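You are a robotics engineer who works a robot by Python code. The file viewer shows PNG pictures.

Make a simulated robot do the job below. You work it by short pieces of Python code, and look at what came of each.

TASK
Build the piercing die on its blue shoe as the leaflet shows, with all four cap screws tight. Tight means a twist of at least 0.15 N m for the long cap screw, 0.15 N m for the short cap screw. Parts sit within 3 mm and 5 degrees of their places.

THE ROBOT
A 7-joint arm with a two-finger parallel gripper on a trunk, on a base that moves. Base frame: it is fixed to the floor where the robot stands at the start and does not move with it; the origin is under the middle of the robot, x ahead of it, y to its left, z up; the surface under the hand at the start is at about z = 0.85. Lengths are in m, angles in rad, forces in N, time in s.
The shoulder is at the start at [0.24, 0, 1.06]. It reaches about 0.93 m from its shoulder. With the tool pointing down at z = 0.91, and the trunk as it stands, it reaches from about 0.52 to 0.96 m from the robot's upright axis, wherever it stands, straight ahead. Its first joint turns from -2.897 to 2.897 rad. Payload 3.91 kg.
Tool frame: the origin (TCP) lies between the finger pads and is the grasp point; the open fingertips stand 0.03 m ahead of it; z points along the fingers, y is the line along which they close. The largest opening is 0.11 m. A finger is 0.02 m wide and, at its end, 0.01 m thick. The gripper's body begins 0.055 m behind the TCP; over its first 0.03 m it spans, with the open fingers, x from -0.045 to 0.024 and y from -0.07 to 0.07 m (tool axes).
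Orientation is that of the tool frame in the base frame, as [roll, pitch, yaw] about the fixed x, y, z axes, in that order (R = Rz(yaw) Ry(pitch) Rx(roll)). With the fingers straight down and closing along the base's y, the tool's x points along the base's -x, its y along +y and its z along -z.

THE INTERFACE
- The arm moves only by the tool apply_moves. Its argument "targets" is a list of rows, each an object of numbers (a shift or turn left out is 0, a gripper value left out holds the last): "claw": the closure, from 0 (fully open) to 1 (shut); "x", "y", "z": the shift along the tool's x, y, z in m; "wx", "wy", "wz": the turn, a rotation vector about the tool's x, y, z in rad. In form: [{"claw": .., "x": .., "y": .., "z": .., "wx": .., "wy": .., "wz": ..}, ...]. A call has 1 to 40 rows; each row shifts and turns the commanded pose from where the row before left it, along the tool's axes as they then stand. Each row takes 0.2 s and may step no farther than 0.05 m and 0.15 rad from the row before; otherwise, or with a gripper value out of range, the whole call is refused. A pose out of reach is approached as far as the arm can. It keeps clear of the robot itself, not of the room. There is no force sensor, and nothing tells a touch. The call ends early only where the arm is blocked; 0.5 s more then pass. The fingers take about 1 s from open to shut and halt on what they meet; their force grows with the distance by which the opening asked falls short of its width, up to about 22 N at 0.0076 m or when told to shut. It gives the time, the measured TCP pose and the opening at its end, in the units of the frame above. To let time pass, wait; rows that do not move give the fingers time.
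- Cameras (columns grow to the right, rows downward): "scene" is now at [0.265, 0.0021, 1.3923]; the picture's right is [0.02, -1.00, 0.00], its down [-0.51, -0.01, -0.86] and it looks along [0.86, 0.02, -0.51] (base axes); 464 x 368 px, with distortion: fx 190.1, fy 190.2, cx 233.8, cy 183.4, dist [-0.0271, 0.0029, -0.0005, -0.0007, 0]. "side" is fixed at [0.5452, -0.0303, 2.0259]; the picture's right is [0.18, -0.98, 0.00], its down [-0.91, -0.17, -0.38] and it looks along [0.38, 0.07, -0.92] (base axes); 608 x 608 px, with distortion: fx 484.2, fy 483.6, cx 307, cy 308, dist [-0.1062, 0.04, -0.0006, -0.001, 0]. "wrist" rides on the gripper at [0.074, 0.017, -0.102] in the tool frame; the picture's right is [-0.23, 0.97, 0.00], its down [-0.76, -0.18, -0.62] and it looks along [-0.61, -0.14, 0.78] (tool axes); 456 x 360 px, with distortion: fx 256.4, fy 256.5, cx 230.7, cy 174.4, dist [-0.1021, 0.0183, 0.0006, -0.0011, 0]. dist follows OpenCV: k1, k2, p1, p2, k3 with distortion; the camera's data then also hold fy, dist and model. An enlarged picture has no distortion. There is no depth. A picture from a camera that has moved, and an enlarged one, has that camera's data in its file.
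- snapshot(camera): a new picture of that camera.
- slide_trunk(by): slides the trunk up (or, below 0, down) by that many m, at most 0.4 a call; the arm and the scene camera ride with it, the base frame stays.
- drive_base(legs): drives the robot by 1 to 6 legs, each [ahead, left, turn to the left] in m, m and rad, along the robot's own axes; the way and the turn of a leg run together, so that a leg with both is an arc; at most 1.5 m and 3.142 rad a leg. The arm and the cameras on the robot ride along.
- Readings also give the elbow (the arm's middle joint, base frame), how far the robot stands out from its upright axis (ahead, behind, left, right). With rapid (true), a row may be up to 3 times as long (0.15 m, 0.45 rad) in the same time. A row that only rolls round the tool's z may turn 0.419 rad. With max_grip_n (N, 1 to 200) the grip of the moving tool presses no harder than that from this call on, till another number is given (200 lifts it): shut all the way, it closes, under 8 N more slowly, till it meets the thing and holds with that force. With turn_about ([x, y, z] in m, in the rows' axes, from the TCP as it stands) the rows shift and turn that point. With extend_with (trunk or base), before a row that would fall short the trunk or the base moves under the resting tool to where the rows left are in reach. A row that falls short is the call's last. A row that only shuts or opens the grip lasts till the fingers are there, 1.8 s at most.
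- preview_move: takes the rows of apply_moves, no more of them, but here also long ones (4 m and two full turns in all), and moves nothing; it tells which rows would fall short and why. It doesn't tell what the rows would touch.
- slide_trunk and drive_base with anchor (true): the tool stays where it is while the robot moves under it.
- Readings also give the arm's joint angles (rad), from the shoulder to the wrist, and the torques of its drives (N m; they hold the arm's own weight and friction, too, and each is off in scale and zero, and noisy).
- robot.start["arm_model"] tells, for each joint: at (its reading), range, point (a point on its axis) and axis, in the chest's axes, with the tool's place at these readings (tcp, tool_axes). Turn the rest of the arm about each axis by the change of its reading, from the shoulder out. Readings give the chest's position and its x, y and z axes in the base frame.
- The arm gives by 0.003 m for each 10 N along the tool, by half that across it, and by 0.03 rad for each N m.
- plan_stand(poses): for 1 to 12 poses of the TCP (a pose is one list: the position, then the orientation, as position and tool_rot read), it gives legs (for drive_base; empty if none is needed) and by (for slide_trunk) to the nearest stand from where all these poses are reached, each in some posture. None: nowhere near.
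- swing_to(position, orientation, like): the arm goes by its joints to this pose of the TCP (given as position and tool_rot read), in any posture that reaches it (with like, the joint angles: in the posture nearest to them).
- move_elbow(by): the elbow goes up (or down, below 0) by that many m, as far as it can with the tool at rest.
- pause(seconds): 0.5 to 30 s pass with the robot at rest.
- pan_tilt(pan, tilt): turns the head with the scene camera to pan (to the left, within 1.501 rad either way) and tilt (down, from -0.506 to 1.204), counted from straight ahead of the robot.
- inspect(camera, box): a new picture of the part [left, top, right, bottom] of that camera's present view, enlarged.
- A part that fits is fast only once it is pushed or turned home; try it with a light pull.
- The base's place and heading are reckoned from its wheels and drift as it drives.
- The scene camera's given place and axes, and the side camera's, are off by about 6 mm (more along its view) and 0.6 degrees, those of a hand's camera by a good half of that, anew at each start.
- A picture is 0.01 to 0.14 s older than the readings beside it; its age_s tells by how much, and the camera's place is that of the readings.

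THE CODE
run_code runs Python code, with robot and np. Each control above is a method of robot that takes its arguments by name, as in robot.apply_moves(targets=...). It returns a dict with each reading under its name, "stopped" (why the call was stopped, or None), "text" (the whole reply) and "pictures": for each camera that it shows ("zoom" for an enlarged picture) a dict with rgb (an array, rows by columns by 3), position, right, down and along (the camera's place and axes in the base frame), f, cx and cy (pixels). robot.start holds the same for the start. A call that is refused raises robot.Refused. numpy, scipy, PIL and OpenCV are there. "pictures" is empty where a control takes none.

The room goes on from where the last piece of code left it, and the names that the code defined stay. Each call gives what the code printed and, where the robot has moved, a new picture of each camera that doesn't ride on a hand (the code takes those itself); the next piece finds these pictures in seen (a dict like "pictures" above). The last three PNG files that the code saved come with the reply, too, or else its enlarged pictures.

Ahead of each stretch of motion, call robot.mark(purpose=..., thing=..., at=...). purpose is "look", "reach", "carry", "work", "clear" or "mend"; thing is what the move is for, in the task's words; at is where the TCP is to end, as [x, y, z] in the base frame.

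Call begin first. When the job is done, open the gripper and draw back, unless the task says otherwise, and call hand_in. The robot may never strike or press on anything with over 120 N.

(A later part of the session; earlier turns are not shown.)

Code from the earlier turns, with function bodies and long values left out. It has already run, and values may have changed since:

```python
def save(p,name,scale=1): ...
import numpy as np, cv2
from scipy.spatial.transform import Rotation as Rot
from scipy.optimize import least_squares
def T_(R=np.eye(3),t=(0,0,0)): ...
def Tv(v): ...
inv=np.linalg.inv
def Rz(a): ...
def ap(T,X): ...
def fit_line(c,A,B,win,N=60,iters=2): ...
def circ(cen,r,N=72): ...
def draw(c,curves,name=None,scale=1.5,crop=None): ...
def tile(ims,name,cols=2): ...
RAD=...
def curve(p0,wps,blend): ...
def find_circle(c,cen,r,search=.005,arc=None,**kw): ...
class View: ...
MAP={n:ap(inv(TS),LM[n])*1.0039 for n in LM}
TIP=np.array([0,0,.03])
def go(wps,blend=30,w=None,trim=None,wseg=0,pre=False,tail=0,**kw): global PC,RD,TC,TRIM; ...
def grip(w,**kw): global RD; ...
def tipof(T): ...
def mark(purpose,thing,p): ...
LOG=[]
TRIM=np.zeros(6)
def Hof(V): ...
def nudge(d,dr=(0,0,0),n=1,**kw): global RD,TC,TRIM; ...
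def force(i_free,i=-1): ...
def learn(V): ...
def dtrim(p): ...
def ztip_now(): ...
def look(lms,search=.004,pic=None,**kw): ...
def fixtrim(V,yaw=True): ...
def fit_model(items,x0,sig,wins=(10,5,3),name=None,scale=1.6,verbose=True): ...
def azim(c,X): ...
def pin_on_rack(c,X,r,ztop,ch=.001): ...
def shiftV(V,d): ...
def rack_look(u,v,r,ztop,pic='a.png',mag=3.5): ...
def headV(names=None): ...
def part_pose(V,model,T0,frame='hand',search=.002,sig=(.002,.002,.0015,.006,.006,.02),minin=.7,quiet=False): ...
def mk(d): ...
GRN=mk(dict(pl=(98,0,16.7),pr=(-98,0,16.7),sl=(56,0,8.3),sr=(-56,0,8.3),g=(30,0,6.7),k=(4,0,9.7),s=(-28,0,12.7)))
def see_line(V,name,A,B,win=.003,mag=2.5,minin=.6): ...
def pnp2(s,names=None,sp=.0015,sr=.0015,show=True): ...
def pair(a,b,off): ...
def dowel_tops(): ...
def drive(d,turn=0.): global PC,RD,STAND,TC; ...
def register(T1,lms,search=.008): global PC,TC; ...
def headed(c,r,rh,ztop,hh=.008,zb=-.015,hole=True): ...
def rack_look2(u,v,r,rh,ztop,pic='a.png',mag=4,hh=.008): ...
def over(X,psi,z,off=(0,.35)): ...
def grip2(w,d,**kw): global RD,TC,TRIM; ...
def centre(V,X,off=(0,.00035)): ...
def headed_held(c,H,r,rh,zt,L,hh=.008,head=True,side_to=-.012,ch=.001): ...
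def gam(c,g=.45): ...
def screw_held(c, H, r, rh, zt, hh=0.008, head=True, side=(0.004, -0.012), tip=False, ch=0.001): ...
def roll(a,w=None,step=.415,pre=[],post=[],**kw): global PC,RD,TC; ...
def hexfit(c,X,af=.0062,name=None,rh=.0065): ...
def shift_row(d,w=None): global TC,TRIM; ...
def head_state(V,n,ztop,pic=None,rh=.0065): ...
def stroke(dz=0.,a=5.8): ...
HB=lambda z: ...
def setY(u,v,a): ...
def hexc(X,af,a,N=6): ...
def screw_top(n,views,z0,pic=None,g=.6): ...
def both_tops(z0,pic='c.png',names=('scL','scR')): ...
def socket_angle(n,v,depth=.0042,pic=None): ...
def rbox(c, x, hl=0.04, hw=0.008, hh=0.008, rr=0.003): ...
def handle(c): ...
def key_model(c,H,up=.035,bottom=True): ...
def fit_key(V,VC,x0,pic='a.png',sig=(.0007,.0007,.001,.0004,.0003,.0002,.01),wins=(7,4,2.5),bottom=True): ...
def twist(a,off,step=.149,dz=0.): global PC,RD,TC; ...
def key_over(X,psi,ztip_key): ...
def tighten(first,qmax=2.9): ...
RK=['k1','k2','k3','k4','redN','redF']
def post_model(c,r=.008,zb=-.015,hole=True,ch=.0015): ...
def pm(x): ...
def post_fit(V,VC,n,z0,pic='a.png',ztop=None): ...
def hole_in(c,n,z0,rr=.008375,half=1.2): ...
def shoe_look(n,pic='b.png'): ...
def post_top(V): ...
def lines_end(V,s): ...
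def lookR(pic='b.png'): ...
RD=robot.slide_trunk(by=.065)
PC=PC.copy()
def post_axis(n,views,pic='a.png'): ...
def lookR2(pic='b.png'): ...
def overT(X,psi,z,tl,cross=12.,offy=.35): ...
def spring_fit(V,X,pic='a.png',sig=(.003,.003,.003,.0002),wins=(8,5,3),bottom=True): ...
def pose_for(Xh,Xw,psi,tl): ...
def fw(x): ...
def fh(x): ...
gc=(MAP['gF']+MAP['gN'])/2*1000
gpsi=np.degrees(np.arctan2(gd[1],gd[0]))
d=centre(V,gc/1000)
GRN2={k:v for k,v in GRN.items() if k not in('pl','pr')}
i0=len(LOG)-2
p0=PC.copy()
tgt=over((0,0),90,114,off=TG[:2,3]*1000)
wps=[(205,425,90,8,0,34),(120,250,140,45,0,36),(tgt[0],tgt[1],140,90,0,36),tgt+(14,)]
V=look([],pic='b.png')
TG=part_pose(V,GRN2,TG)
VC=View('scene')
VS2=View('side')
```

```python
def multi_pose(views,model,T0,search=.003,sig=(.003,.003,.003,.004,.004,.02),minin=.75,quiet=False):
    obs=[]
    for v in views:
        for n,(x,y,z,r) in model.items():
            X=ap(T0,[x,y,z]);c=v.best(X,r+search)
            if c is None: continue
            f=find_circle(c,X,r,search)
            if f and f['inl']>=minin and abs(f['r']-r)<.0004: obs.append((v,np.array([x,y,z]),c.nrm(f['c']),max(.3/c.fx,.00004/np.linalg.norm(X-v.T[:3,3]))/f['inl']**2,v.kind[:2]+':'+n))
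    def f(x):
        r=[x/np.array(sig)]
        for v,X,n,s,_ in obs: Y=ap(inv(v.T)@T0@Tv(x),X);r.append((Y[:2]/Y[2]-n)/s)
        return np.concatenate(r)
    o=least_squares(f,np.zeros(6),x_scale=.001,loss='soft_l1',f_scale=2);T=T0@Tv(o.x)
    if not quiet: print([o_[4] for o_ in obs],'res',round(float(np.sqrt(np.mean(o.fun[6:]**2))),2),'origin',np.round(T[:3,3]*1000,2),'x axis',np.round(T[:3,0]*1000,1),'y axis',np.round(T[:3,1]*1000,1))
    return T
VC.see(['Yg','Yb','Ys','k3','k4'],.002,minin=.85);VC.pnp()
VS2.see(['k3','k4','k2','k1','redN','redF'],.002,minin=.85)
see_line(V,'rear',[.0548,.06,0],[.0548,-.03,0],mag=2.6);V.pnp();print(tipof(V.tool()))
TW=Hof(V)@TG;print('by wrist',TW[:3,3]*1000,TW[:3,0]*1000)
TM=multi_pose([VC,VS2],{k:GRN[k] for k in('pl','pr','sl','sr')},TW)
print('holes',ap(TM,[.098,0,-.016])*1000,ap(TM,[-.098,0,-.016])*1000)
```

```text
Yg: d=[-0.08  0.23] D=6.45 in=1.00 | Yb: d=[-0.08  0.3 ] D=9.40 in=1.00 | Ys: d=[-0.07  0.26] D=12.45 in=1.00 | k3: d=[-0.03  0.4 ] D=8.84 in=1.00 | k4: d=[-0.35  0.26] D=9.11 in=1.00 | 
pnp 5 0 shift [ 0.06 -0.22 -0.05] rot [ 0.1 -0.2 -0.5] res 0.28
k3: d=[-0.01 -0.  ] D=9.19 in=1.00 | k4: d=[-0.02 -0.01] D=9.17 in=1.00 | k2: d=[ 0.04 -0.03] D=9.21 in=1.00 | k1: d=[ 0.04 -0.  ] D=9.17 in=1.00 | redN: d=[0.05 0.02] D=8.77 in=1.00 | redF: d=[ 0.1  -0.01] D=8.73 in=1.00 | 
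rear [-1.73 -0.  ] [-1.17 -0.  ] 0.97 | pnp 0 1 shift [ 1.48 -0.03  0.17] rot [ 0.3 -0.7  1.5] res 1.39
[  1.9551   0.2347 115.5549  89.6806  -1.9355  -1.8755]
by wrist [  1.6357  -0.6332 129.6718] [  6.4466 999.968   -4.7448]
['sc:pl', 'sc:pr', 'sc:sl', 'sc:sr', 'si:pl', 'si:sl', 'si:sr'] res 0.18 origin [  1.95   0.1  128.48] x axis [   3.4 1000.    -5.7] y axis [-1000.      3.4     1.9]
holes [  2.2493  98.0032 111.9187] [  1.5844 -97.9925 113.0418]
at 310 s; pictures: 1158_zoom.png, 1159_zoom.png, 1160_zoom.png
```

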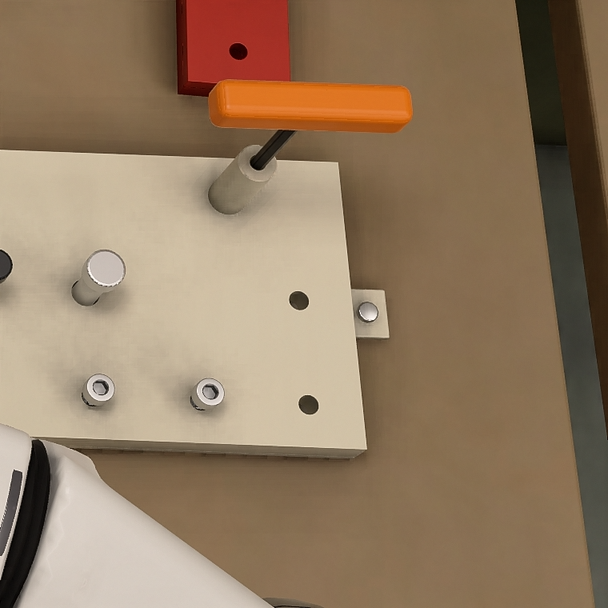

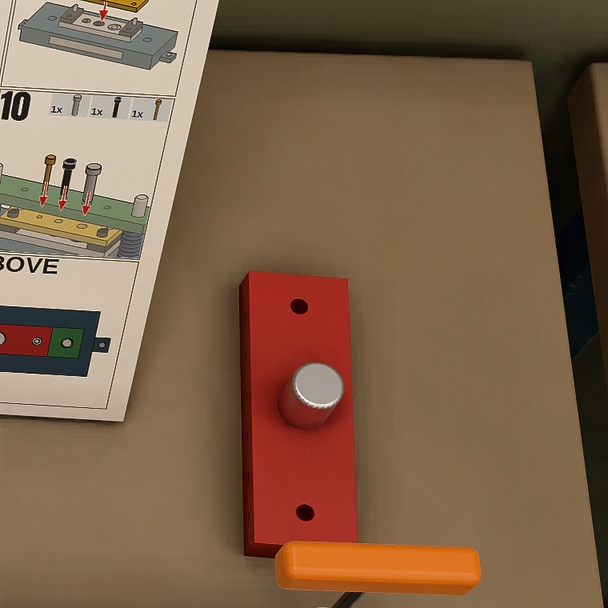

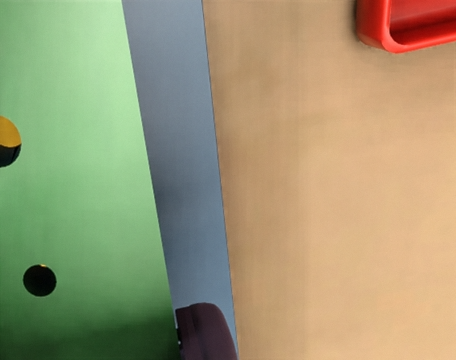

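```python
def corr(TM,target=(0,0),gain=1.):
    d=np.r_[np.array(target)-TM[:2,3],0];Rn=Rz(np.pi/2);dr=Rot.from_matrix(Rn@TM[:3,:3].T).as_rotvec();return np.r_[d,dr]*gain
def lowerT(dz,t,speed=6):
    p=PC.copy();p[2]-=dz;return go([tuple(p)+(speed,)],trim=TRIM+t,early=True)
t=corr(TM);t[4]=0;print(t*1000)
lowerT(10,t);i0=len(LOG)-1
def green_now(TM,dz):
    global VC,VS2
    VC=View('scene');VS2=View('side');VC.see(['Yg','Yb','Ys','k3','k4'],.002,minin=.9,quiet=True);VC.pnp()
    T=T_(Rz(np.pi/2),[0,0,TM[2,3]-dz/1000]);T=multi_pose([VC,VS2],{k:GRN[k] for k in('pl','pr','sl','sr')},T)
    print('holes',np.round(ap(T,[.098,0,-.016])*1000,2),np.round(ap(T,[-.098,0,-.016])*1000,2))
    tile([draw(VC.zoom([0,0,.07],2.8),[],scale=1.6),draw(VS2.zoom([0,0,.08],4.2),[],scale=1.0)],'a.png');return T
TM=green_now(TM,10)
```

```text
[-1.9482 -0.0969  0.      5.7269  0.      3.3975]
[2 rows t=311.1] PC [  0.33   0.89 104.    90.     0.  ] read-cmd [ 3.8  0.6 -3.7  3.3 -0.4  7.1] w 49.9 q [ 1.05  1.68 -1.26  2.45 -1.25  1.67 -0.28] tq [-0.23, 10.59, 9.49, -2.97, 0.21, 0.05, 0.12] elb [-131. -339.  293.] trunk 0.043 
pnp 4 0 shift [-0.03 -0.01 -0.  ] rot [ 0.  -0.  -0.1] res 0.04
['sc:pl', 'sc:pr', 'sc:sl', 'sc:sr', 'si:pl', 'si:sl'] res 0.75 origin [ -0.61   0.31 118.24] x axis [  -5.4 1000.     3.5] y axis [-1000.     -5.4    -0. ]
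holes [ -1.14  98.36 102.58] [ -0.09 -97.63 101.89]
at 311 s; pictures: scene, side, a.png
```

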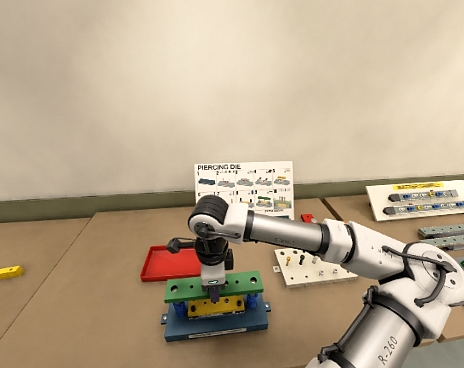

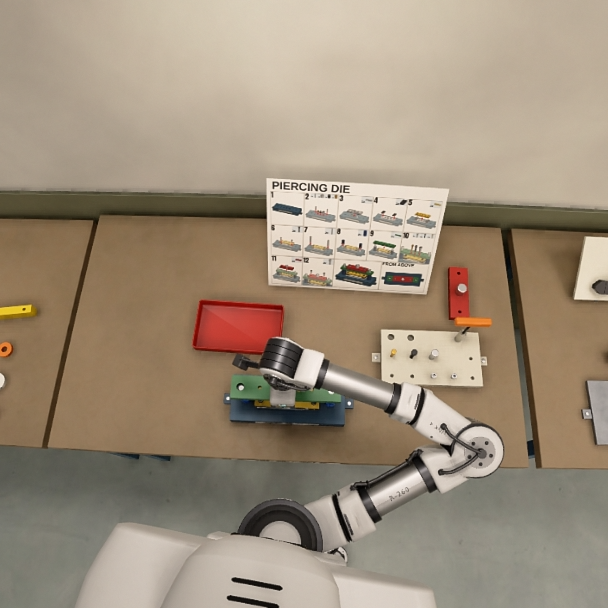

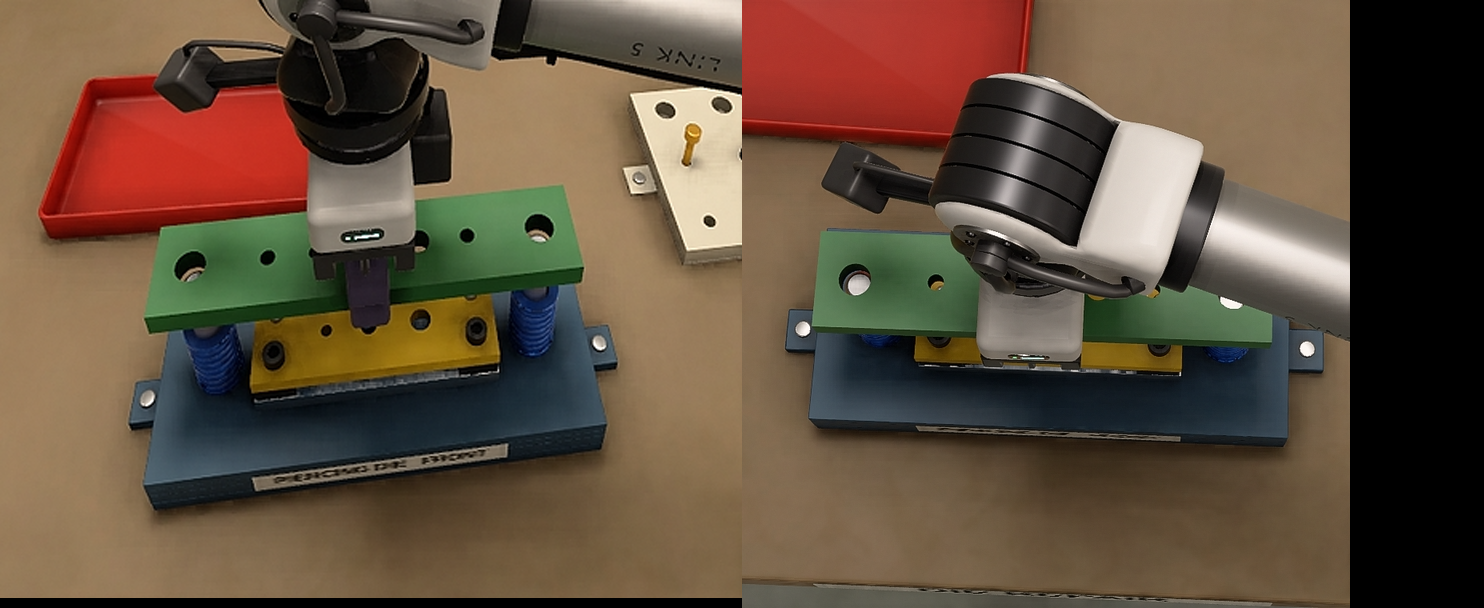

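```python
lowerT(12,np.array([.0005,-.0003,0,-.0015,0,-.003]),speed=4);print(force(i0),ztip_now())
TM=green_now(TM,12)
V=look([]);TG=part_pose(V,GRN2,TG)
```

```text
[4 rows t=312.2] PC [ 0.33  0.89 92.   90.    0.  ] read-cmd [ 3.8 -1.2 -3.5  2.8  2.6  2.2] w 49.9 q [ 1.05  1.67 -1.3   2.46 -1.29  1.66 -0.28] tq [0.11, 10.09, 9.67, -2.7, 0.11, -0.04, 0.04] elb [-130. -335.  286.] trunk 0.043 
[ 0.09 -0.03  0.46 -0.05  0.11 -0.08] 0.09151852780944732
pnp 3 0 shift [ 0.02 -0.02 -0.07] rot [ 0. -0. -0.] res 0.05
['sc:pl', 'sc:pr', 'sc:sl', 'sc:sr', 'si:pl', 'si:sl'] res 0.45 origin [  0.25  -0.14 105.87] x axis [   5.2 1000.    -0.7] y axis [-1000.      5.2    -0. ]
holes [ 0.76 97.85 89.8 ] [ -0.26 -98.15  89.95]

tip [-0.31  1.21 92.21 89.82 -2.37  6.12]
part ['sl', 'sr', 'g', 'k', 's'] pose [-0.92  0.34 14.05  0.    3.48 -0.63] res 0.16
at 312 s; pictures: scene, side, a.png
```

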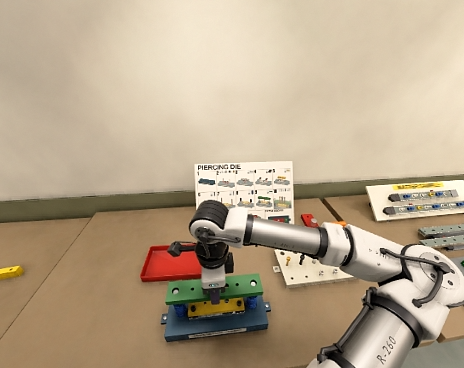

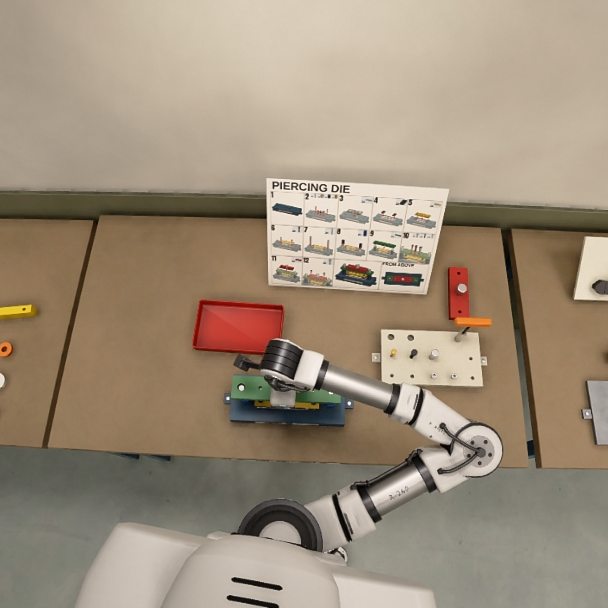

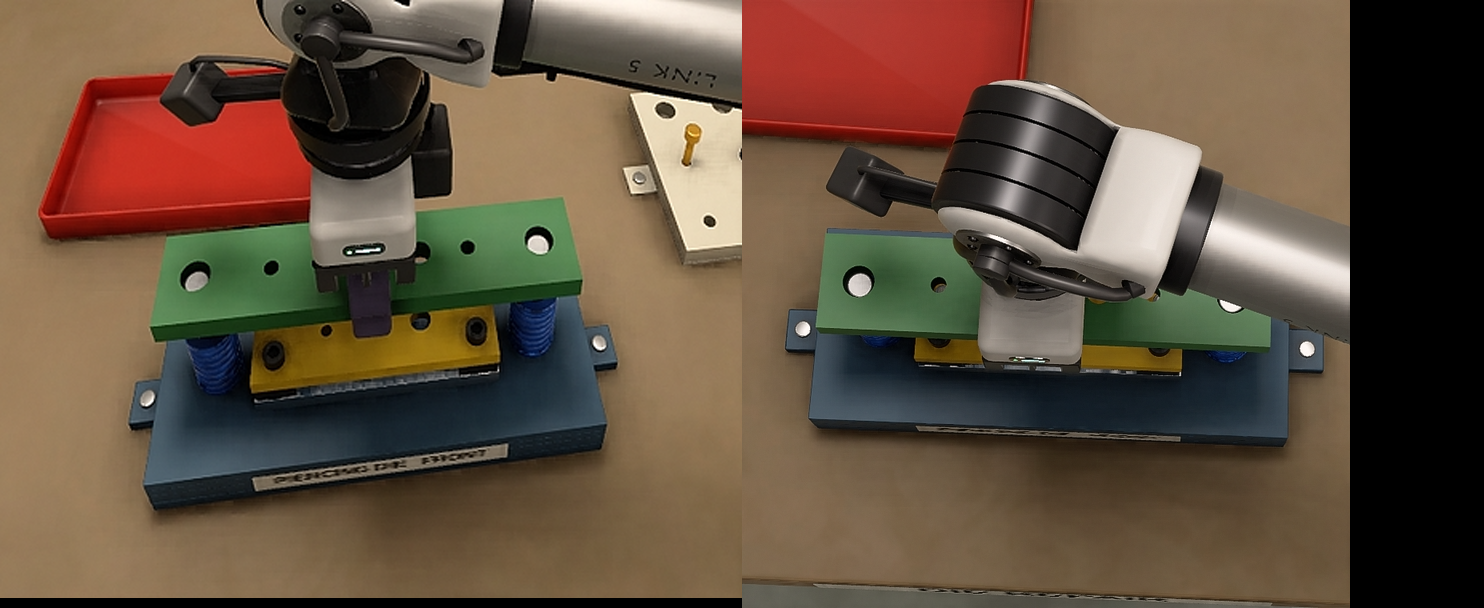

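```python
p=PC.copy()
go([(p[0],p[1],p[2]-28,90,0,10),(p[0],p[1],p[2]-38.5,90,0,5)],blend=2,trim=TRIM+[-.0001,0,0,0,0,.0012]);print(force(i0),ztip_now())
VC=View('scene');VS2=View('side');VC.see(['k3','k4','k2','k1'],.002,minin=.9,quiet=True);VC.pnp()
TM=multi_pose([VC,VS2],{k:GRN[k] for k in('sl','sr','s','g')},T_(Rz(np.pi/2),[0,0,.071]))
tile([draw(VC.zoom([0,0,.05],2.8),[],scale=1.6),draw(VS2.zoom([0,0,.06],4.2),[],scale=1.0)],'a.png')
V=look([]);TG=part_pose(V,GRN2,TG)
```

```text
[5 rows t=313.5] PC [ 0.33  0.89 53.5  90.    0.  ] read-cmd [3.3 0.2 0.3 2.8 0.6 0.9] w 49.9 q [ 1.06  1.64 -1.41  2.49 -1.4   1.61 -0.27] tq [-0.39, 9.25, 5.69, -1.39, -0.16, -0.09, 0.13] elb [-128. -339.  267.] trunk 0.043 
[ 0.39 -0.9  15.47  0.11  0.35 -0.01] 0.05681843225262949
pnp 2 0 shift [0.03 0.04 0.04] rot [0. 0. 0.] res 0.05
['sc:sl', 'sc:sr', 'si:sl'] res 0.21 origin [-0.38 -0.49 71.2 ] x axis [   3.3 1000.    -0.3] y axis [-1000.      3.3    -0. ]

tip [ 0.3   0.38 55.88 89.74 -1.51  4.94]
part ['sl', 'sr', 'g', 'k', 's'] pose [-0.88  0.34 14.12  0.    4.49 -0.78] res 0.25
at 314 s; pictures: scene, side, a.png
```

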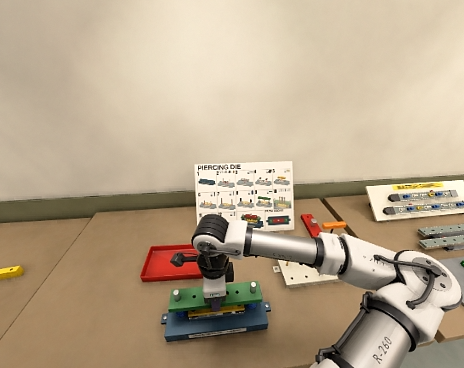

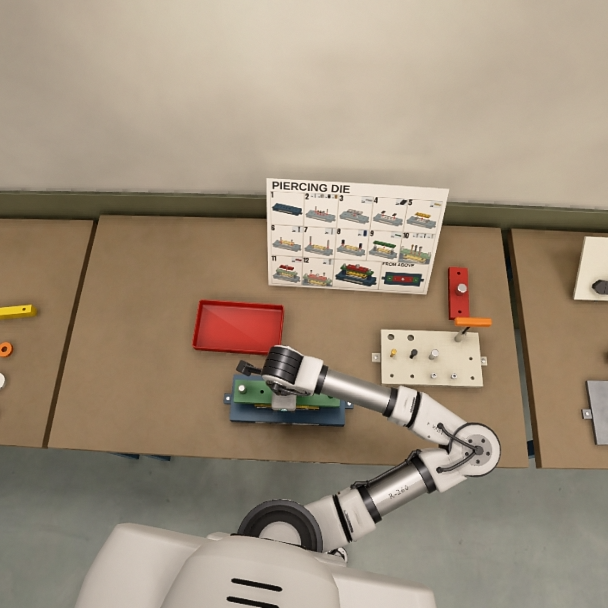

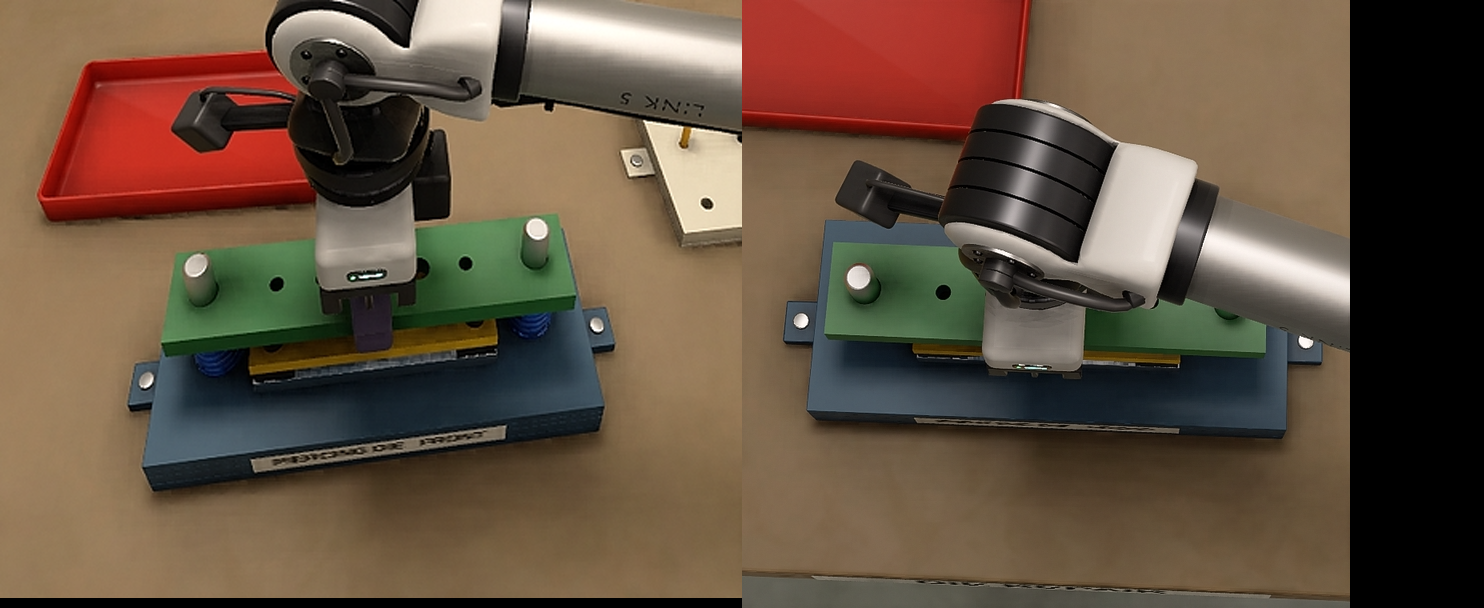

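```python
print([np.round(MAP[n]*1000,2) for n in ('Yg','Yb','Ys')])
for n,(a,b) in dict(rearL=([.025,.11,.071],[.025,.06,.071]),frontL=([-.025,.11,.071],[-.025,.04,.071]),frontR=([-.025,-.04,.071],[-.025,-.11,.071]),end=([.02,.118,.071],[-.02,.118,.071])).items():
    a=np.array(a);b=np.array(b);c=VS2.zoom((a+b)/2,6);l=fit_line(c,a,b,.0012,iters=3);print(n,np.round((l['A']-a)*1000,2),np.round((l['B']-b)*1000,2),l['inl'])
c=VS2.zoom([0,.08,.071],6);f=find_circle(c,[0,.056,.071],.00415,.002);print(f['c']*1000,f['r'],f['inl'])
f=find_circle(c,[0,.098,.099],.0065,.002);print('post top',f['c']*1000,f['r'],f['inl'])
for s in (1,-1):
    c=VC.zoom([0,.098*s,.09],6);f=find_circle(c,[0,.098*s,.099],.0065,.002);print('post top head',f['c']*1000,f['r'],f['inl'])
save(robot.snapshot(camera='wrist')['pictures']['wrist'],'b.png',2)
```

```text
[array([ 0.56, 30.35, 32.  ]), array([ 0.57,  4.35, 32.  ]), array([  0.58, -27.65,  32.  ])]
rearL [0.05 0.   0.  ] [-0.12 -0.    0.  ] 1.0
frontL [0.04 0.   0.  ] [-0.21 -0.    0.  ] 1.0
frontR [-0.4 -0.   0. ] [-0.69 -0.    0.  ] 0.9833333333333333
end [ 0.   -0.53  0.  ] [ 0.  -0.4  0. ] 1.0
[-0.1008 55.6265 71.    ] 0.0041198012993188425 1.0
post top [-0.002  97.8124 99.    ] 0.0060783495514276295 1.0
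post top head [ 0.2929 97.7515 99.    ] 0.0062137813693359575 1.0
post top head [ -0.4658 -98.6671  99.    ] 0.006228290161834721 1.0
at 314 s; pictures: b.png
```

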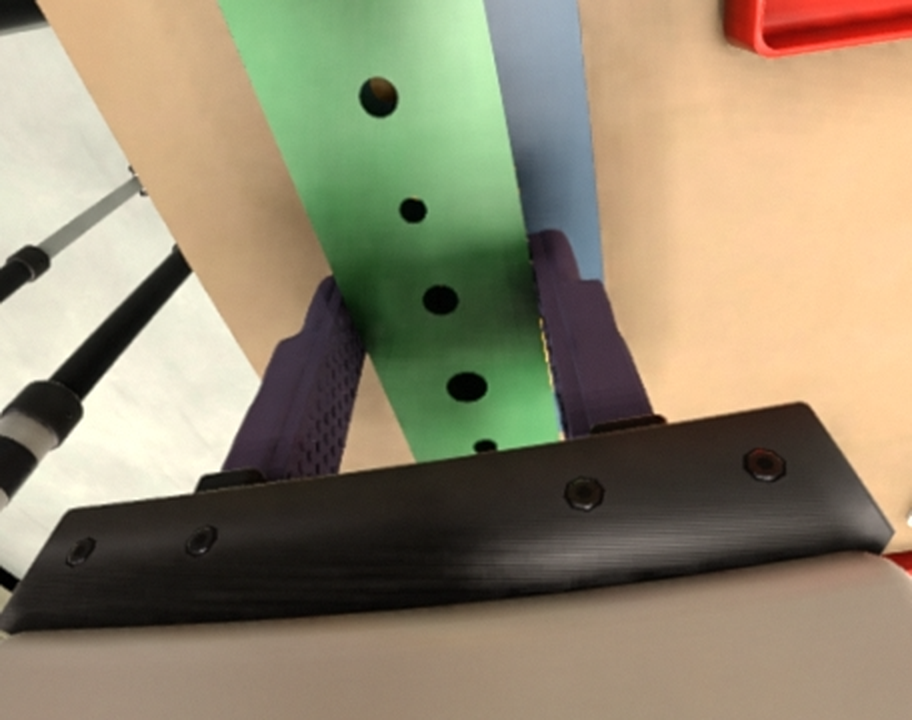

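```python
mark('work','green plate',(0.9,1.6,57,90,0))
nudge([.001,.001,.0022],[0,0,.002],n=2);print(force(i0),ztip_now())
def green_side(z=.071):
    global VS2
    VS2=View('side');o=[]
    for n,(a,b) in dict(frontL=([-.025,.11,z],[-.025,.04,z]),frontR=([-.025,-.04,z],[-.025,-.11,z]),end=([.02,.118,z],[-.02,.118,z])).items():
        a=np.array(a);b=np.array(b);c=VS2.zoom((a+b)/2,6);l=fit_line(c,a,b,.0013,iters=3);print(n,np.round((l['A']-a)*1000,2)[:2],np.round((l['B']-b)*1000,2)[:2],round(l['inl'],2),end=' | ')
    c=VS2.zoom([0,.08,z],6);f=find_circle(c,[0,.056,z],.00415,.002);print('sl',np.round(f['c']*1000,2));save(c.p,'a.png')
green_side()
```

```text
[2 rows t=314.0] PC [ 0.33  0.89 53.5  90.    0.  ] read-cmd [ 2.5 -0.7 -1.9  2.8  0.6 -1.1] w 49.9 q [ 1.05  1.64 -1.4   2.49 -1.4   1.61 -0.27] tq [-1.24, 10.18, 8.07, -1.42, 0.19, -0.5, 0.19] elb [-128. -339.  267.] trunk 0.043 
[ 1.37 -3.15  6.6   0.17  0.35  0.04] 0.05681843225262949
frontL [0.08 0.  ] [-0.17 -0.  ] 1.0 | frontR [-0.37  0.  ] [-0.64 -0.  ] 0.98 | end [ 0.   -0.49] [-0.   -0.35] 1.0 | sl [-0.06 55.67 71.  ]
at 314 s; pictures: scene, side, a.png
```

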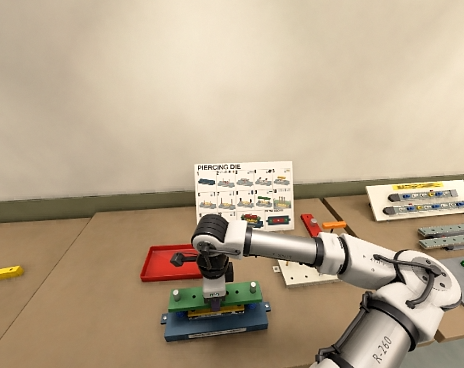

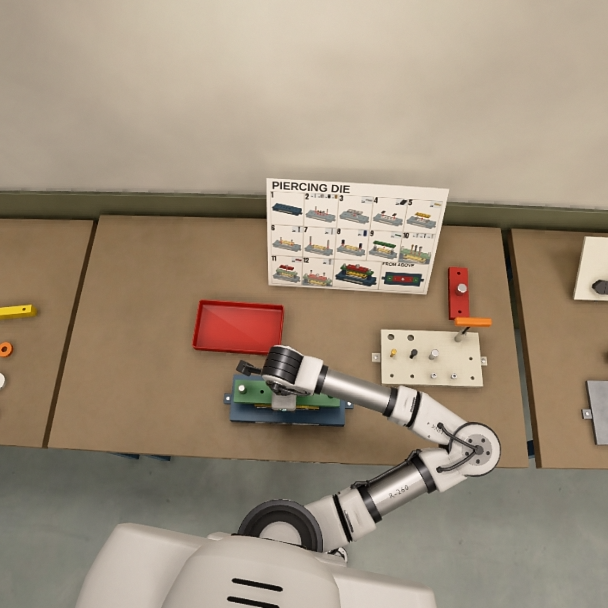

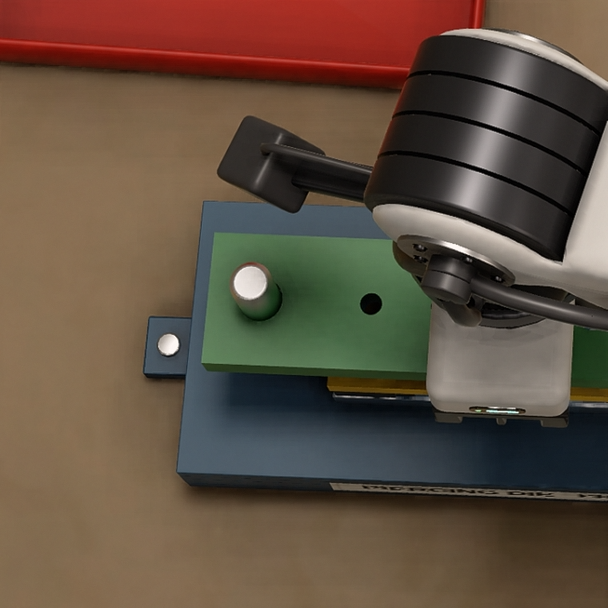

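```python
nudge([.0004,.0001,.0021],n=1);print(force(i0),ztip_now());green_side()
```

```text
[1 rows t=314.4] PC [ 0.33  0.89 53.5  90.    0.  ] read-cmd [ 1.4  0.6 -3.5  2.8  1.6 -3.1] w 49.9 q [ 1.05  1.64 -1.4   2.49 -1.4   1.61 -0.27] tq [-0.36, 10.08, 9.65, -1.8, 0.21, -0.3, -0.01] elb [-130. -338.  269.] trunk 0.043 
[ 1.37 -1.6   0.91  0.02  0.3  -0.14] 0.05731846503142626
frontL [ 0.42 -0.  ] [0.21 0.  ] 1.0 | frontR [ 0.01 -0.  ] [-0.27  0.  ] 1.0 | end [0.   0.45] [-0.    0.52] 1.0 | sl [ 0.3  56.58 71.  ]
at 314 s; pictures: scene, side, a.png
```

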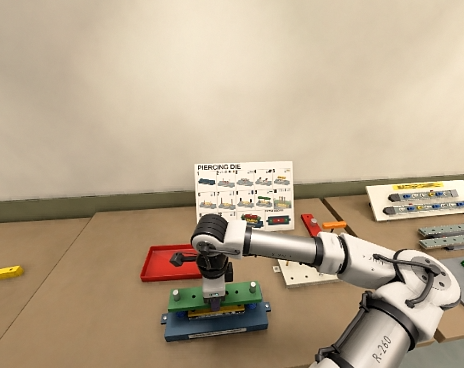

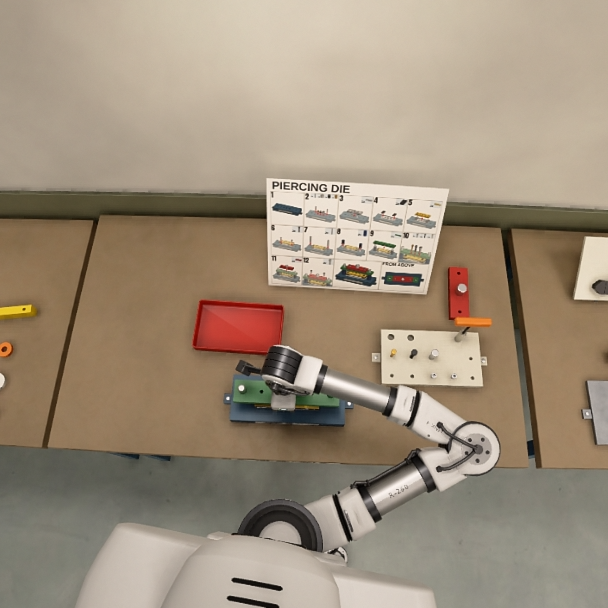

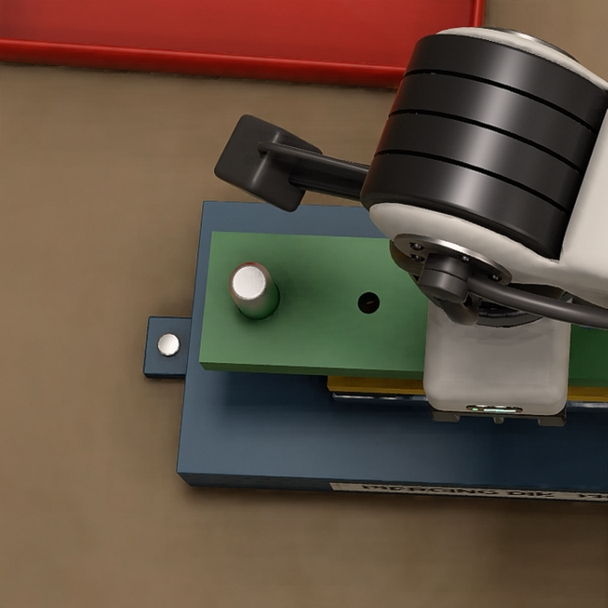

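```python
mark('clear','green plate',(0,0,125,90,0))
nudge([0,0,-.0038],n=1);print(force(i0))
grip(64)
TRIM[2]+=.0;tgt=over((120,-350),0,40)
wps=[(PC[0],PC[1],135,90,0,35),(70,-190,135,35,0),(tgt[0],tgt[1]+15,100,0,0),tgt+(22,)]
P,sg=curve(PC,wps,[25,70,40]);print(np.round(P))
tr=dtrim(tgt);print(tr*1000,TRIM*1000)
mark('reach','silver punch',over((120,-350),0,17.5))
go(wps,blend=[25,70,40],w=36,wseg=1,trim=tr)
V=look(RK,pic='b.png')
```

```text
[1 rows t=315.0] PC [ 0.33  0.89 53.5  90.    0.  ] read-cmd [ 1.6  0.6  0.3  1.8  0.6 -2.1] w 49.9 q [ 1.05  1.64 -1.4   2.49 -1.4   1.61 -0.27] tq [-0.21, 9.83, 7.24, -1.41, -0.1, -0.1, -0.23] elb [-130. -338.  269.] trunk 0.043 
[ 0.47 -0.49  9.77  0.04  0.34 -0.35]
[1 rows t=315.7] PC [ 0.33  0.89 53.5  90.    0.  ] read-cmd [ 1.9  0.4 -2.8  1.8 -1.6  1.9] w 64.0 q [ 1.05  1.63 -1.42  2.49 -1.41  1.61 -0.27] tq [-0.43, 9.64, 5.71, -0.97, -0.03, -0.1, 0.12] elb [-128. -339.  268.] trunk 0.043 
[[   0.    1.   66.   90.    0.]
 [   0.    1.   97.   90.    0.]
 [   1.   -1.  121.   90.    0.]
 [   5.  -13.  134.   86.    0.]
 [  11.  -27.  135.   82.    0.]
 [  19.  -51.  135.   75.    0.]
 [  30.  -79.  135.   67.    0.]
 [  40. -108.  135.   59.    0.]
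 [  50. -136.  135.   51.    0.]
 [  61. -166.  133.   42.    0.]
 [  72. -196.  130.   34.    0.]
 [  83. -228.  125.   26.    0.]
 [  95. -262.  118.   18.    0.]
 [ 106. -295.  110.   10.    0.]
 [ 115. -321.   99.    4.    0.]
 [ 120. -341.   74.    0.    0.]
 [ 120. -347.   52.    0.    0.]
 [ 120. -350.   40.    0.    0.]]
[-3.3038  0.8093  1.6848 -0.     -0.     -0.0199] [-2.7136 -0.1789  3.4719  4.2269  0.      1.3949]
[18 rows t=319.6] PC [ 120.   -350.35   40.      0.      0.  ] read-cmd [ 4.  -1.1 -1.9  0.6  2.   6.2] w 35.8 q [ 1.38  1.63 -1.53  1.68 -1.51  1.6   0.16] tq [-0.36, 13.39, 8.07, -0.66, -0.03, -0.09, 0.03] elb [-240. -374.  261.] trunk 0.043 
k1: d=[-1.4  2.7] D=9.23 in=0.81 | k2 FAIL (np.float64(0.57), np.float64(8.6)) | k3: d=[-1.39  2.99] D=9.14 in=1.00 | k4 FAIL (np.float64(0.33), np.float64(9.1)) | 
pnp 2 0 shift [ 1.18 -2.67 -0.22] rot [ 0.3  0.5 -0. ] res 0.03
tip [ 120.98 -349.75   39.23    0.26   -2.78    1.48]
at 320 s; pictures: scene, side, b.png
```

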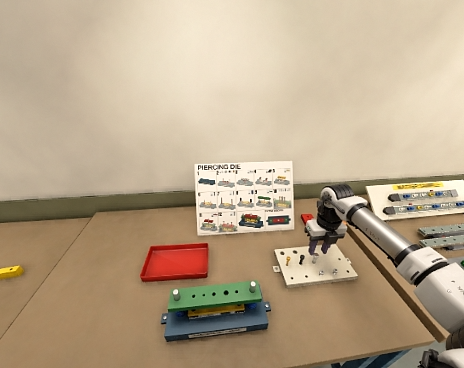

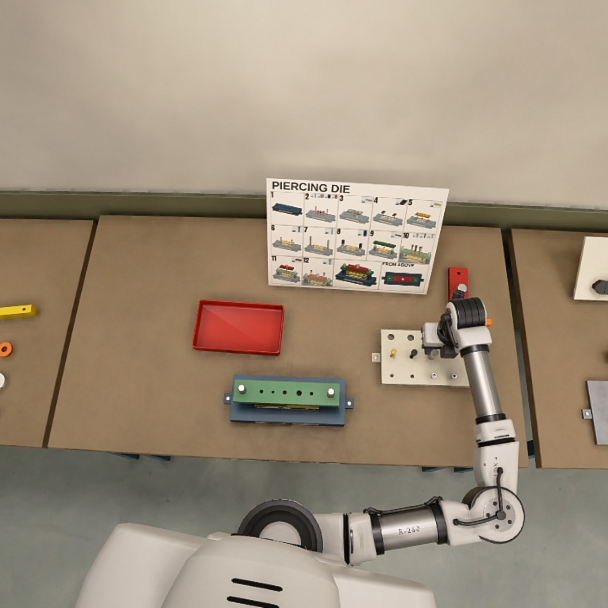

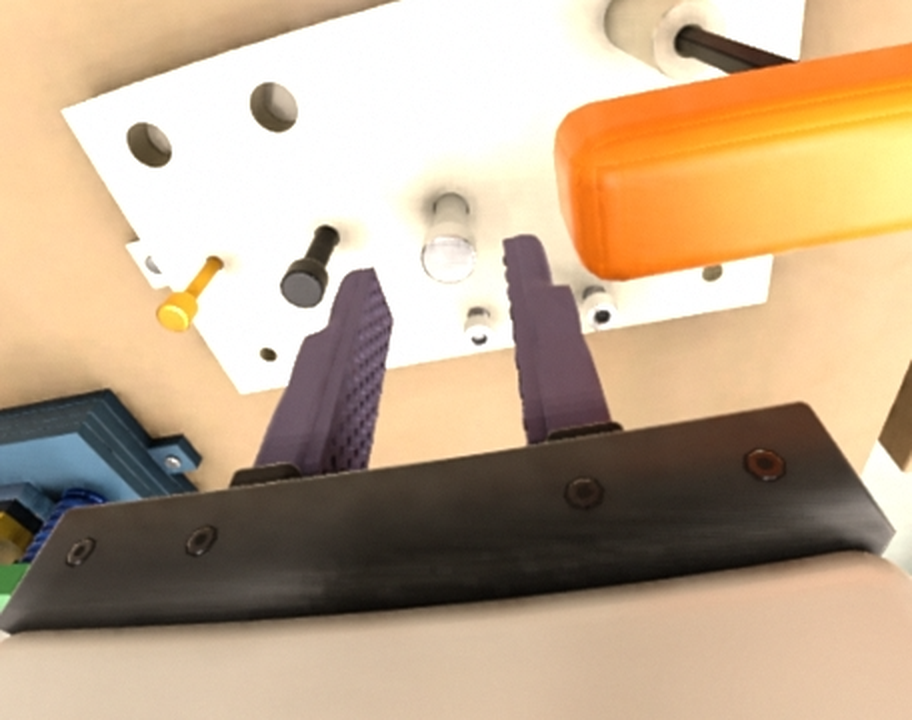

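```python
VS2=View('side');VC=View('scene');VC.see(['k3','k4'],.002,minin=.9,quiet=True);VC.pnp()
TM=multi_pose([VC,VS2],{k:GRN[k] for k in('sl','sr','s','k','g')},T_(Rz(np.pi/2),[0,0,.071]))
for k,n in dict(sl='GsL',sr='GsR',s='Gs',k='Gb',g='Gg').items(): MAP[n]=ap(TM,GRN[k][:3]);RAD[n]=GRN[k][3];print(n,np.round(MAP[n]*1000,2))
for n,v in dict(rp1=-.25,rp2=-.30).items():
    c=VS2.zoom([.17,v,-.015],6);f=find_circle(c,[.17,v,-.015],.0086,.002);print(n,f['c']*1000,f['r'],f['inl'])
    if f['inl']>.8: MAP[n]=f['c'];RAD[n]=f['r']
RK2=RK+[n for n in('rp1','rp2') if n in MAP]
V.see(RK2,.003);V.pnp();print(tipof(V.tool()))
c=V.zoom([.12,-.35,.009],4)
x=fit_model([(c,headed(c,.006,.009,.025))],[.12,-.35,0,0,0],[.002,.002,.0004,.0004,.001],wins=(14,8,5,3),name='a.png',scale=2)
```

```text
pnp 2 0 shift [ 0.03 -0.04  0.02] rot [0. 0. 0.] res 0.05
['sc:sl', 'sc:sr', 'sc:s', 'sc:k', 'sc:g', 'si:sl', 'si:sr', 'si:s', 'si:k', 'si:g'] res 0.33 origin [ 0.31  0.67 71.2 ] x axis [   2.2 1000.     0. ] y axis [-1000.      2.2     0. ]
GsL [ 0.43 56.67 71.2 ]
GsR [  0.18 -55.33  71.2 ]
Gs [  0.24 -27.33  71.2 ]
Gb [ 0.31  4.67 71.2 ]
Gg [ 0.37 30.67 71.2 ]
rp1 [ 170.1325 -250.0053  -15.    ] 0.008582779933830558 1.0
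rp2 [ 170.1632 -300.0218  -15.    ] 0.008573417710524526 1.0
k1: d=[-0.  0.] D=9.22 in=0.81 | k2 FAIL (np.float64(0.57), np.float64(9.0)) | k3: d=[-0.  0.] D=9.13 in=1.00 | k4 FAIL (np.float64(0.49), np.float64(8.7)) | rp1: d=[0.07 0.05] D=17.12 in=1.00 | rp2: d=[0.06 0.05] D=17.14 in=1.00 | 
pnp 4 0 shift [ 1.13 -2.72 -0.3 ] rot [ 0.2  0.3 -0.1] res 0.44
[ 120.9168 -349.7746   39.1628    0.2578   -2.9062    1.6775]
fit [ 120.55 -350.09   -0.05    0.01    0.23] inl 0.76
at 320 s; pictures: a.png
```

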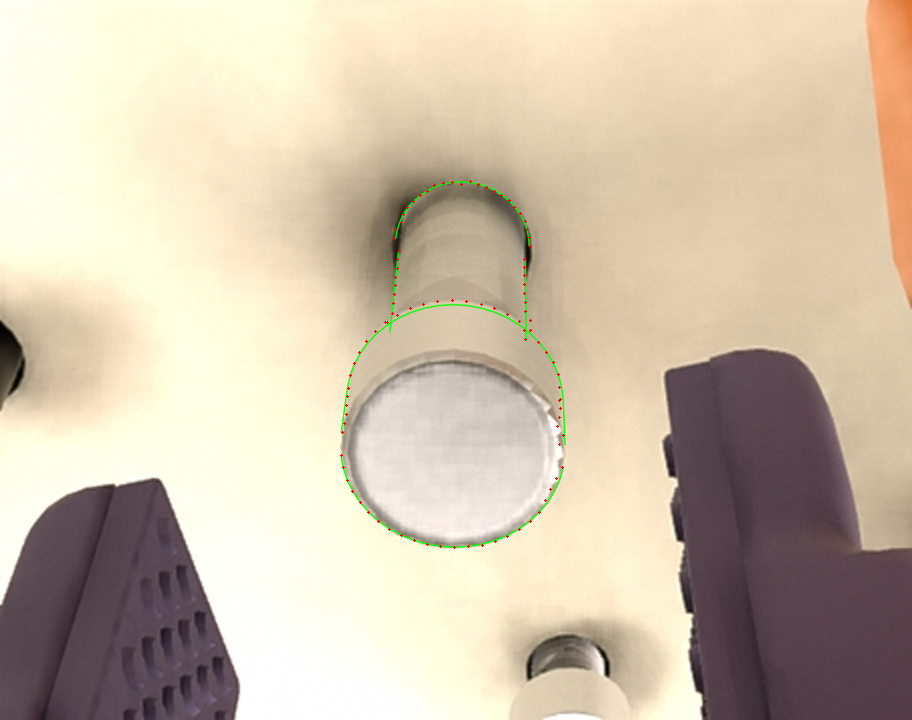

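```python
def punch_fit(V,u,v,r,pic='a.png',hh=.009,free=False,wins=(14,8,4,3),mag=4):
    c=V.zoom([u,v,.009],mag)
    fun=lambda x:headed(c,r,r+.003+x[6],.025,hh+x[5])(x)
    return fit_model([(c,fun)],[u,v,0,0,0,0,0],[.002,.002,.0004,.0004,.0005,.002 if free else 1e-5,.0003 if free else 1e-5],wins=wins,name=pic,scale=2)
x=punch_fit(V,.1202,-.35,.006,free=True)
learn(V)
go([over((120.3,-350.05),0,16.5)+(10,)],trim=fixtrim(V),early=True)
V=look(RK2,minin=.8,pic='b.png')
x=punch_fit(V,.1202,-.35,.006,free=True,hh=.009+x[5])
d=centre(V,[x[0]+x[2],x[1]+x[3],.02]);print(d*1000)
```

```text
fit [ 120.52 -350.1    -0.32    0.15    0.03    0.41   -0.13] inl 0.89
[3 rows t=320.4] PC [ 120.3 -350.4   16.5    0.     0. ] read-cmd [ 4.3  0.6 -2.8 -1.6  0.   1.7] w 35.8 q [ 1.38  1.6  -1.57  1.69 -1.54  1.57  0.17] tq [-0.09, 13.88, 8.47, -0.52, 0.0, -0.05, 0.14] elb [-243. -379.  253.] trunk 0.043 
k1 FAIL (np.float64(0.62), np.float64(8.9)) | k2 FAIL (np.float64(0.52), np.float64(8.6)) | k3: d=[0.48 0.74] D=9.09 in=1.00 | k4 FAIL (np.float64(0.4), np.float64(8.7)) | rp1: d=[0.18 0.69] D=17.08 in=1.00 | rp2: d=[0.13 0.89] D=17.09 in=1.00 | 
pnp 3 0 shift [-0.02 -1.14  0.45] rot [-0.1  0.  -0.6] res 0.28
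tip [ 120.47 -350.18   16.44   -0.24   -3.43    0.89]
fit [ 120.42 -350.07   -0.22    0.1     0.04   -0.2    -0.07] inl 0.93
[-0.2782 -0.1494  0.    ]
at 320 s; pictures: scene, side, b.png, a.png
```

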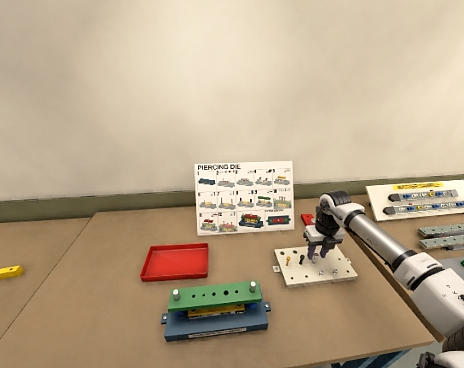

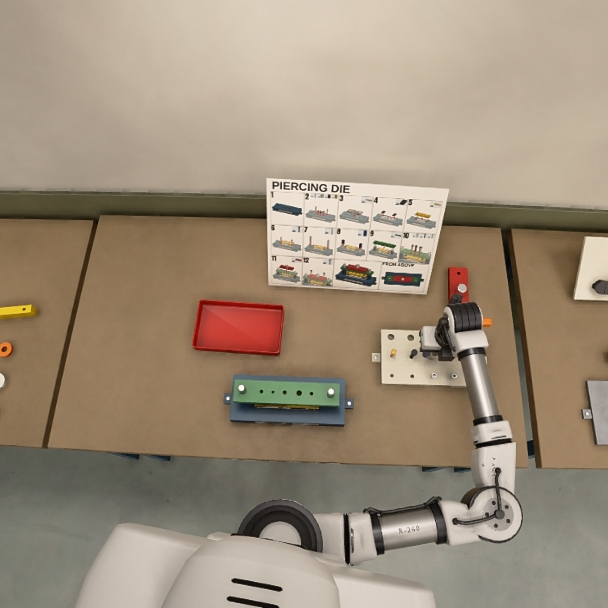

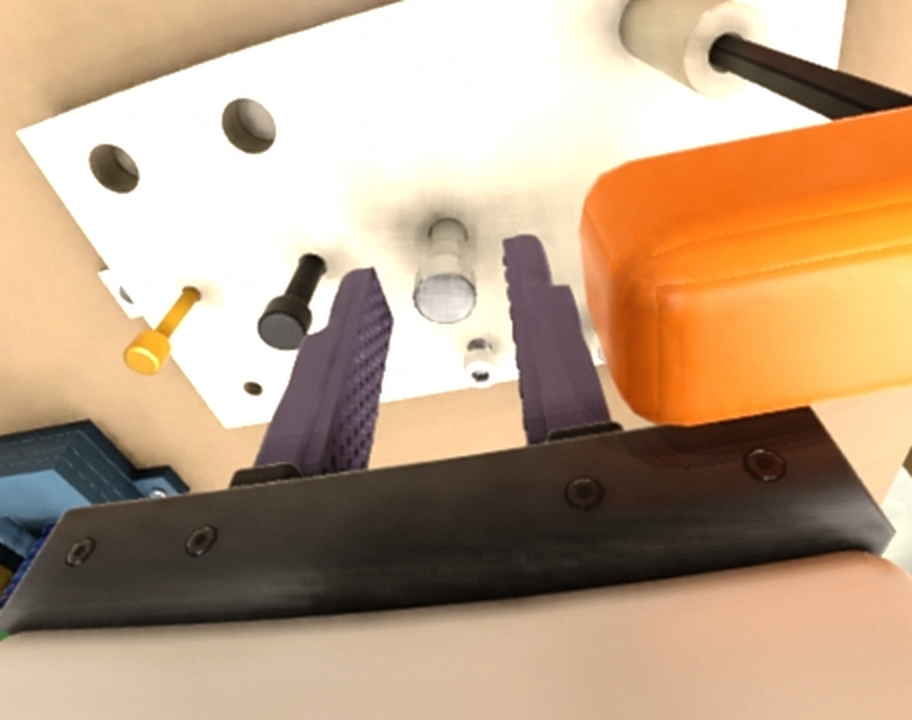

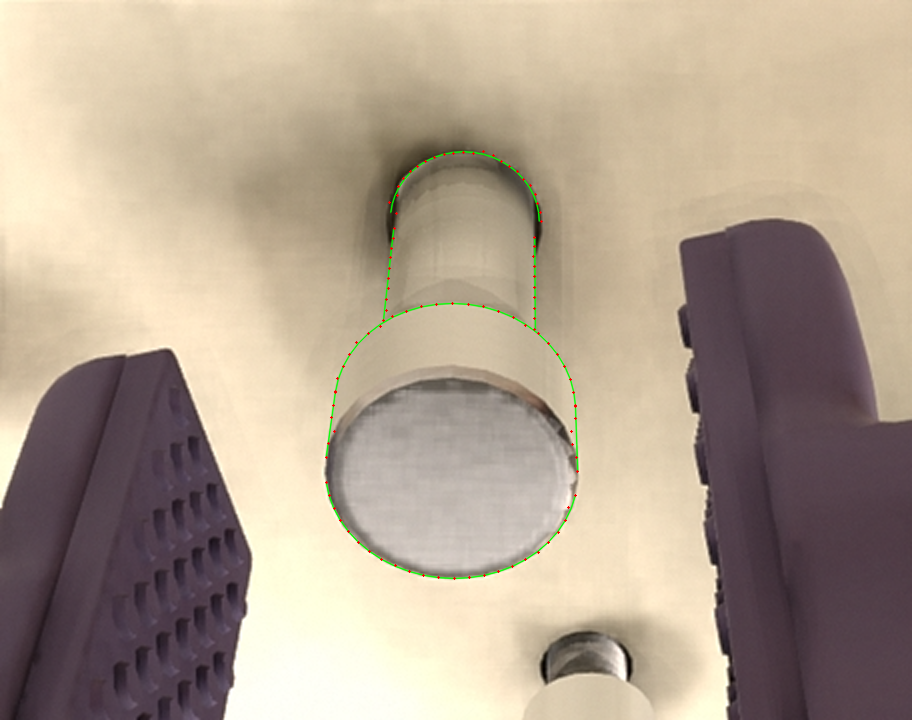

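```python
grip2(0,d)
V=look(RK2,minin=.8,quiet=True)
x=punch_fit(V,.1202,-.35,.006,hh=.0092,pic='c.png',wins=(8,4,3))
H=Hof(V);A=np.array([x[0]+x[2],x[1]+x[3],.025+x[4]]);B=np.array([x[0],x[1],-.015]);B=B+(B-A)*.4
PTOPH=ap(inv(H),A);PTIPH=ap(inv(H),B);print(PTOPH*1000,PTIPH*1000)
assert .0165<RD['gripper_width']<.0185
def carry_punch(n,thing,hover=6.):
    X=MAP[n]*1000;tgt=over(X,90,X[2]+hover-PTIPH[2]*1000,off=PTIPH[:2]*1000);p0=PC.copy()
    mark('carry',thing,over(X,90,72))
    go([(p0[0],p0[1],p0[2]+22,p0[3],0,8),(p0[0]-5,p0[1]+12,150,p0[3],0),(tgt[0],tgt[1],160,90,0),tgt+(20,)],blend=[4,50,32])
carry_punch('Gs','silver punch')
GN=['GsL','Gg','Gb','Gs','GsR']
V=look(['GsL','Gg','Gb','GsR'],pic='b.png',minin=.8)
VC=headV(['GsL','Gg','Gb','GsR','k3','k4'])
X=MAP['Gs'];tile([draw(v.zoom(X+[0,0,.018],m),[circ(ap(Hof(V),PTIPH),.006)],scale=1.6) for v,m in((V,4),(VC,6))],'a.png')
```

```text
[2 rows t=321.6] PC [ 120.3 -350.4   16.5    0.     0. ] read-cmd [ 4.   0.9 -2.5 -1.6  0.   1.7] w 17.0 q [ 1.38  1.61 -1.57  1.69 -1.54  1.57  0.17] tq [0.18, 13.5, 8.33, -0.58, 0.01, -0.02, 0.08] elb [-243. -379.  253.] trunk 0.043 
pnp 3 0 shift [-1.03 -1.04 -1.02] rot [-2.3  0.2  0.5] res 0.44
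tip [ 119.89 -350.06   16.76   -0.26   -1.77    1.73]
fit [ 120.45 -350.09   -0.4     0.33   -0.13   -0.     -0.  ] inl 0.81
[0.142  0.3219 8.1151] [  0.8037  -0.2385 -47.705 ]
[19 rows t=325.9] PC [  0.   -28.13 124.91  90.     0.  ] read-cmd [ 3.2 -0.3 -3.8  4.  -5.6  0.8] w 17.0 q [ 1.16  1.74 -1.23  2.44 -1.2   1.65 -0.38] tq [-0.32, 9.59, 6.26, -2.43, 0.17, -0.03, 0.14] elb [-168. -348.  317.] trunk 0.043 
Gg: d=[ 0.21 -0.62] D=6.68 in=1.00 | Gb: d=[ 0.19 -0.52] D=9.64 in=1.00 | GsR FAIL (np.float64(0.4), np.float64(8.2)) | 
pnp 2 0 shift [-0.12  0.67  0.7 ] rot [ 0.1  0.1 -0.3] res 0.15
tip [ -0.78 -27.5  122.92  89.65   3.17   0.56]
pnp 6 0 shift [-0.05 -0.01  0.05] rot [0.  0.1 0. ] res 0.05
at 326 s; pictures: scene, side, c.png, b.png, a.png
```

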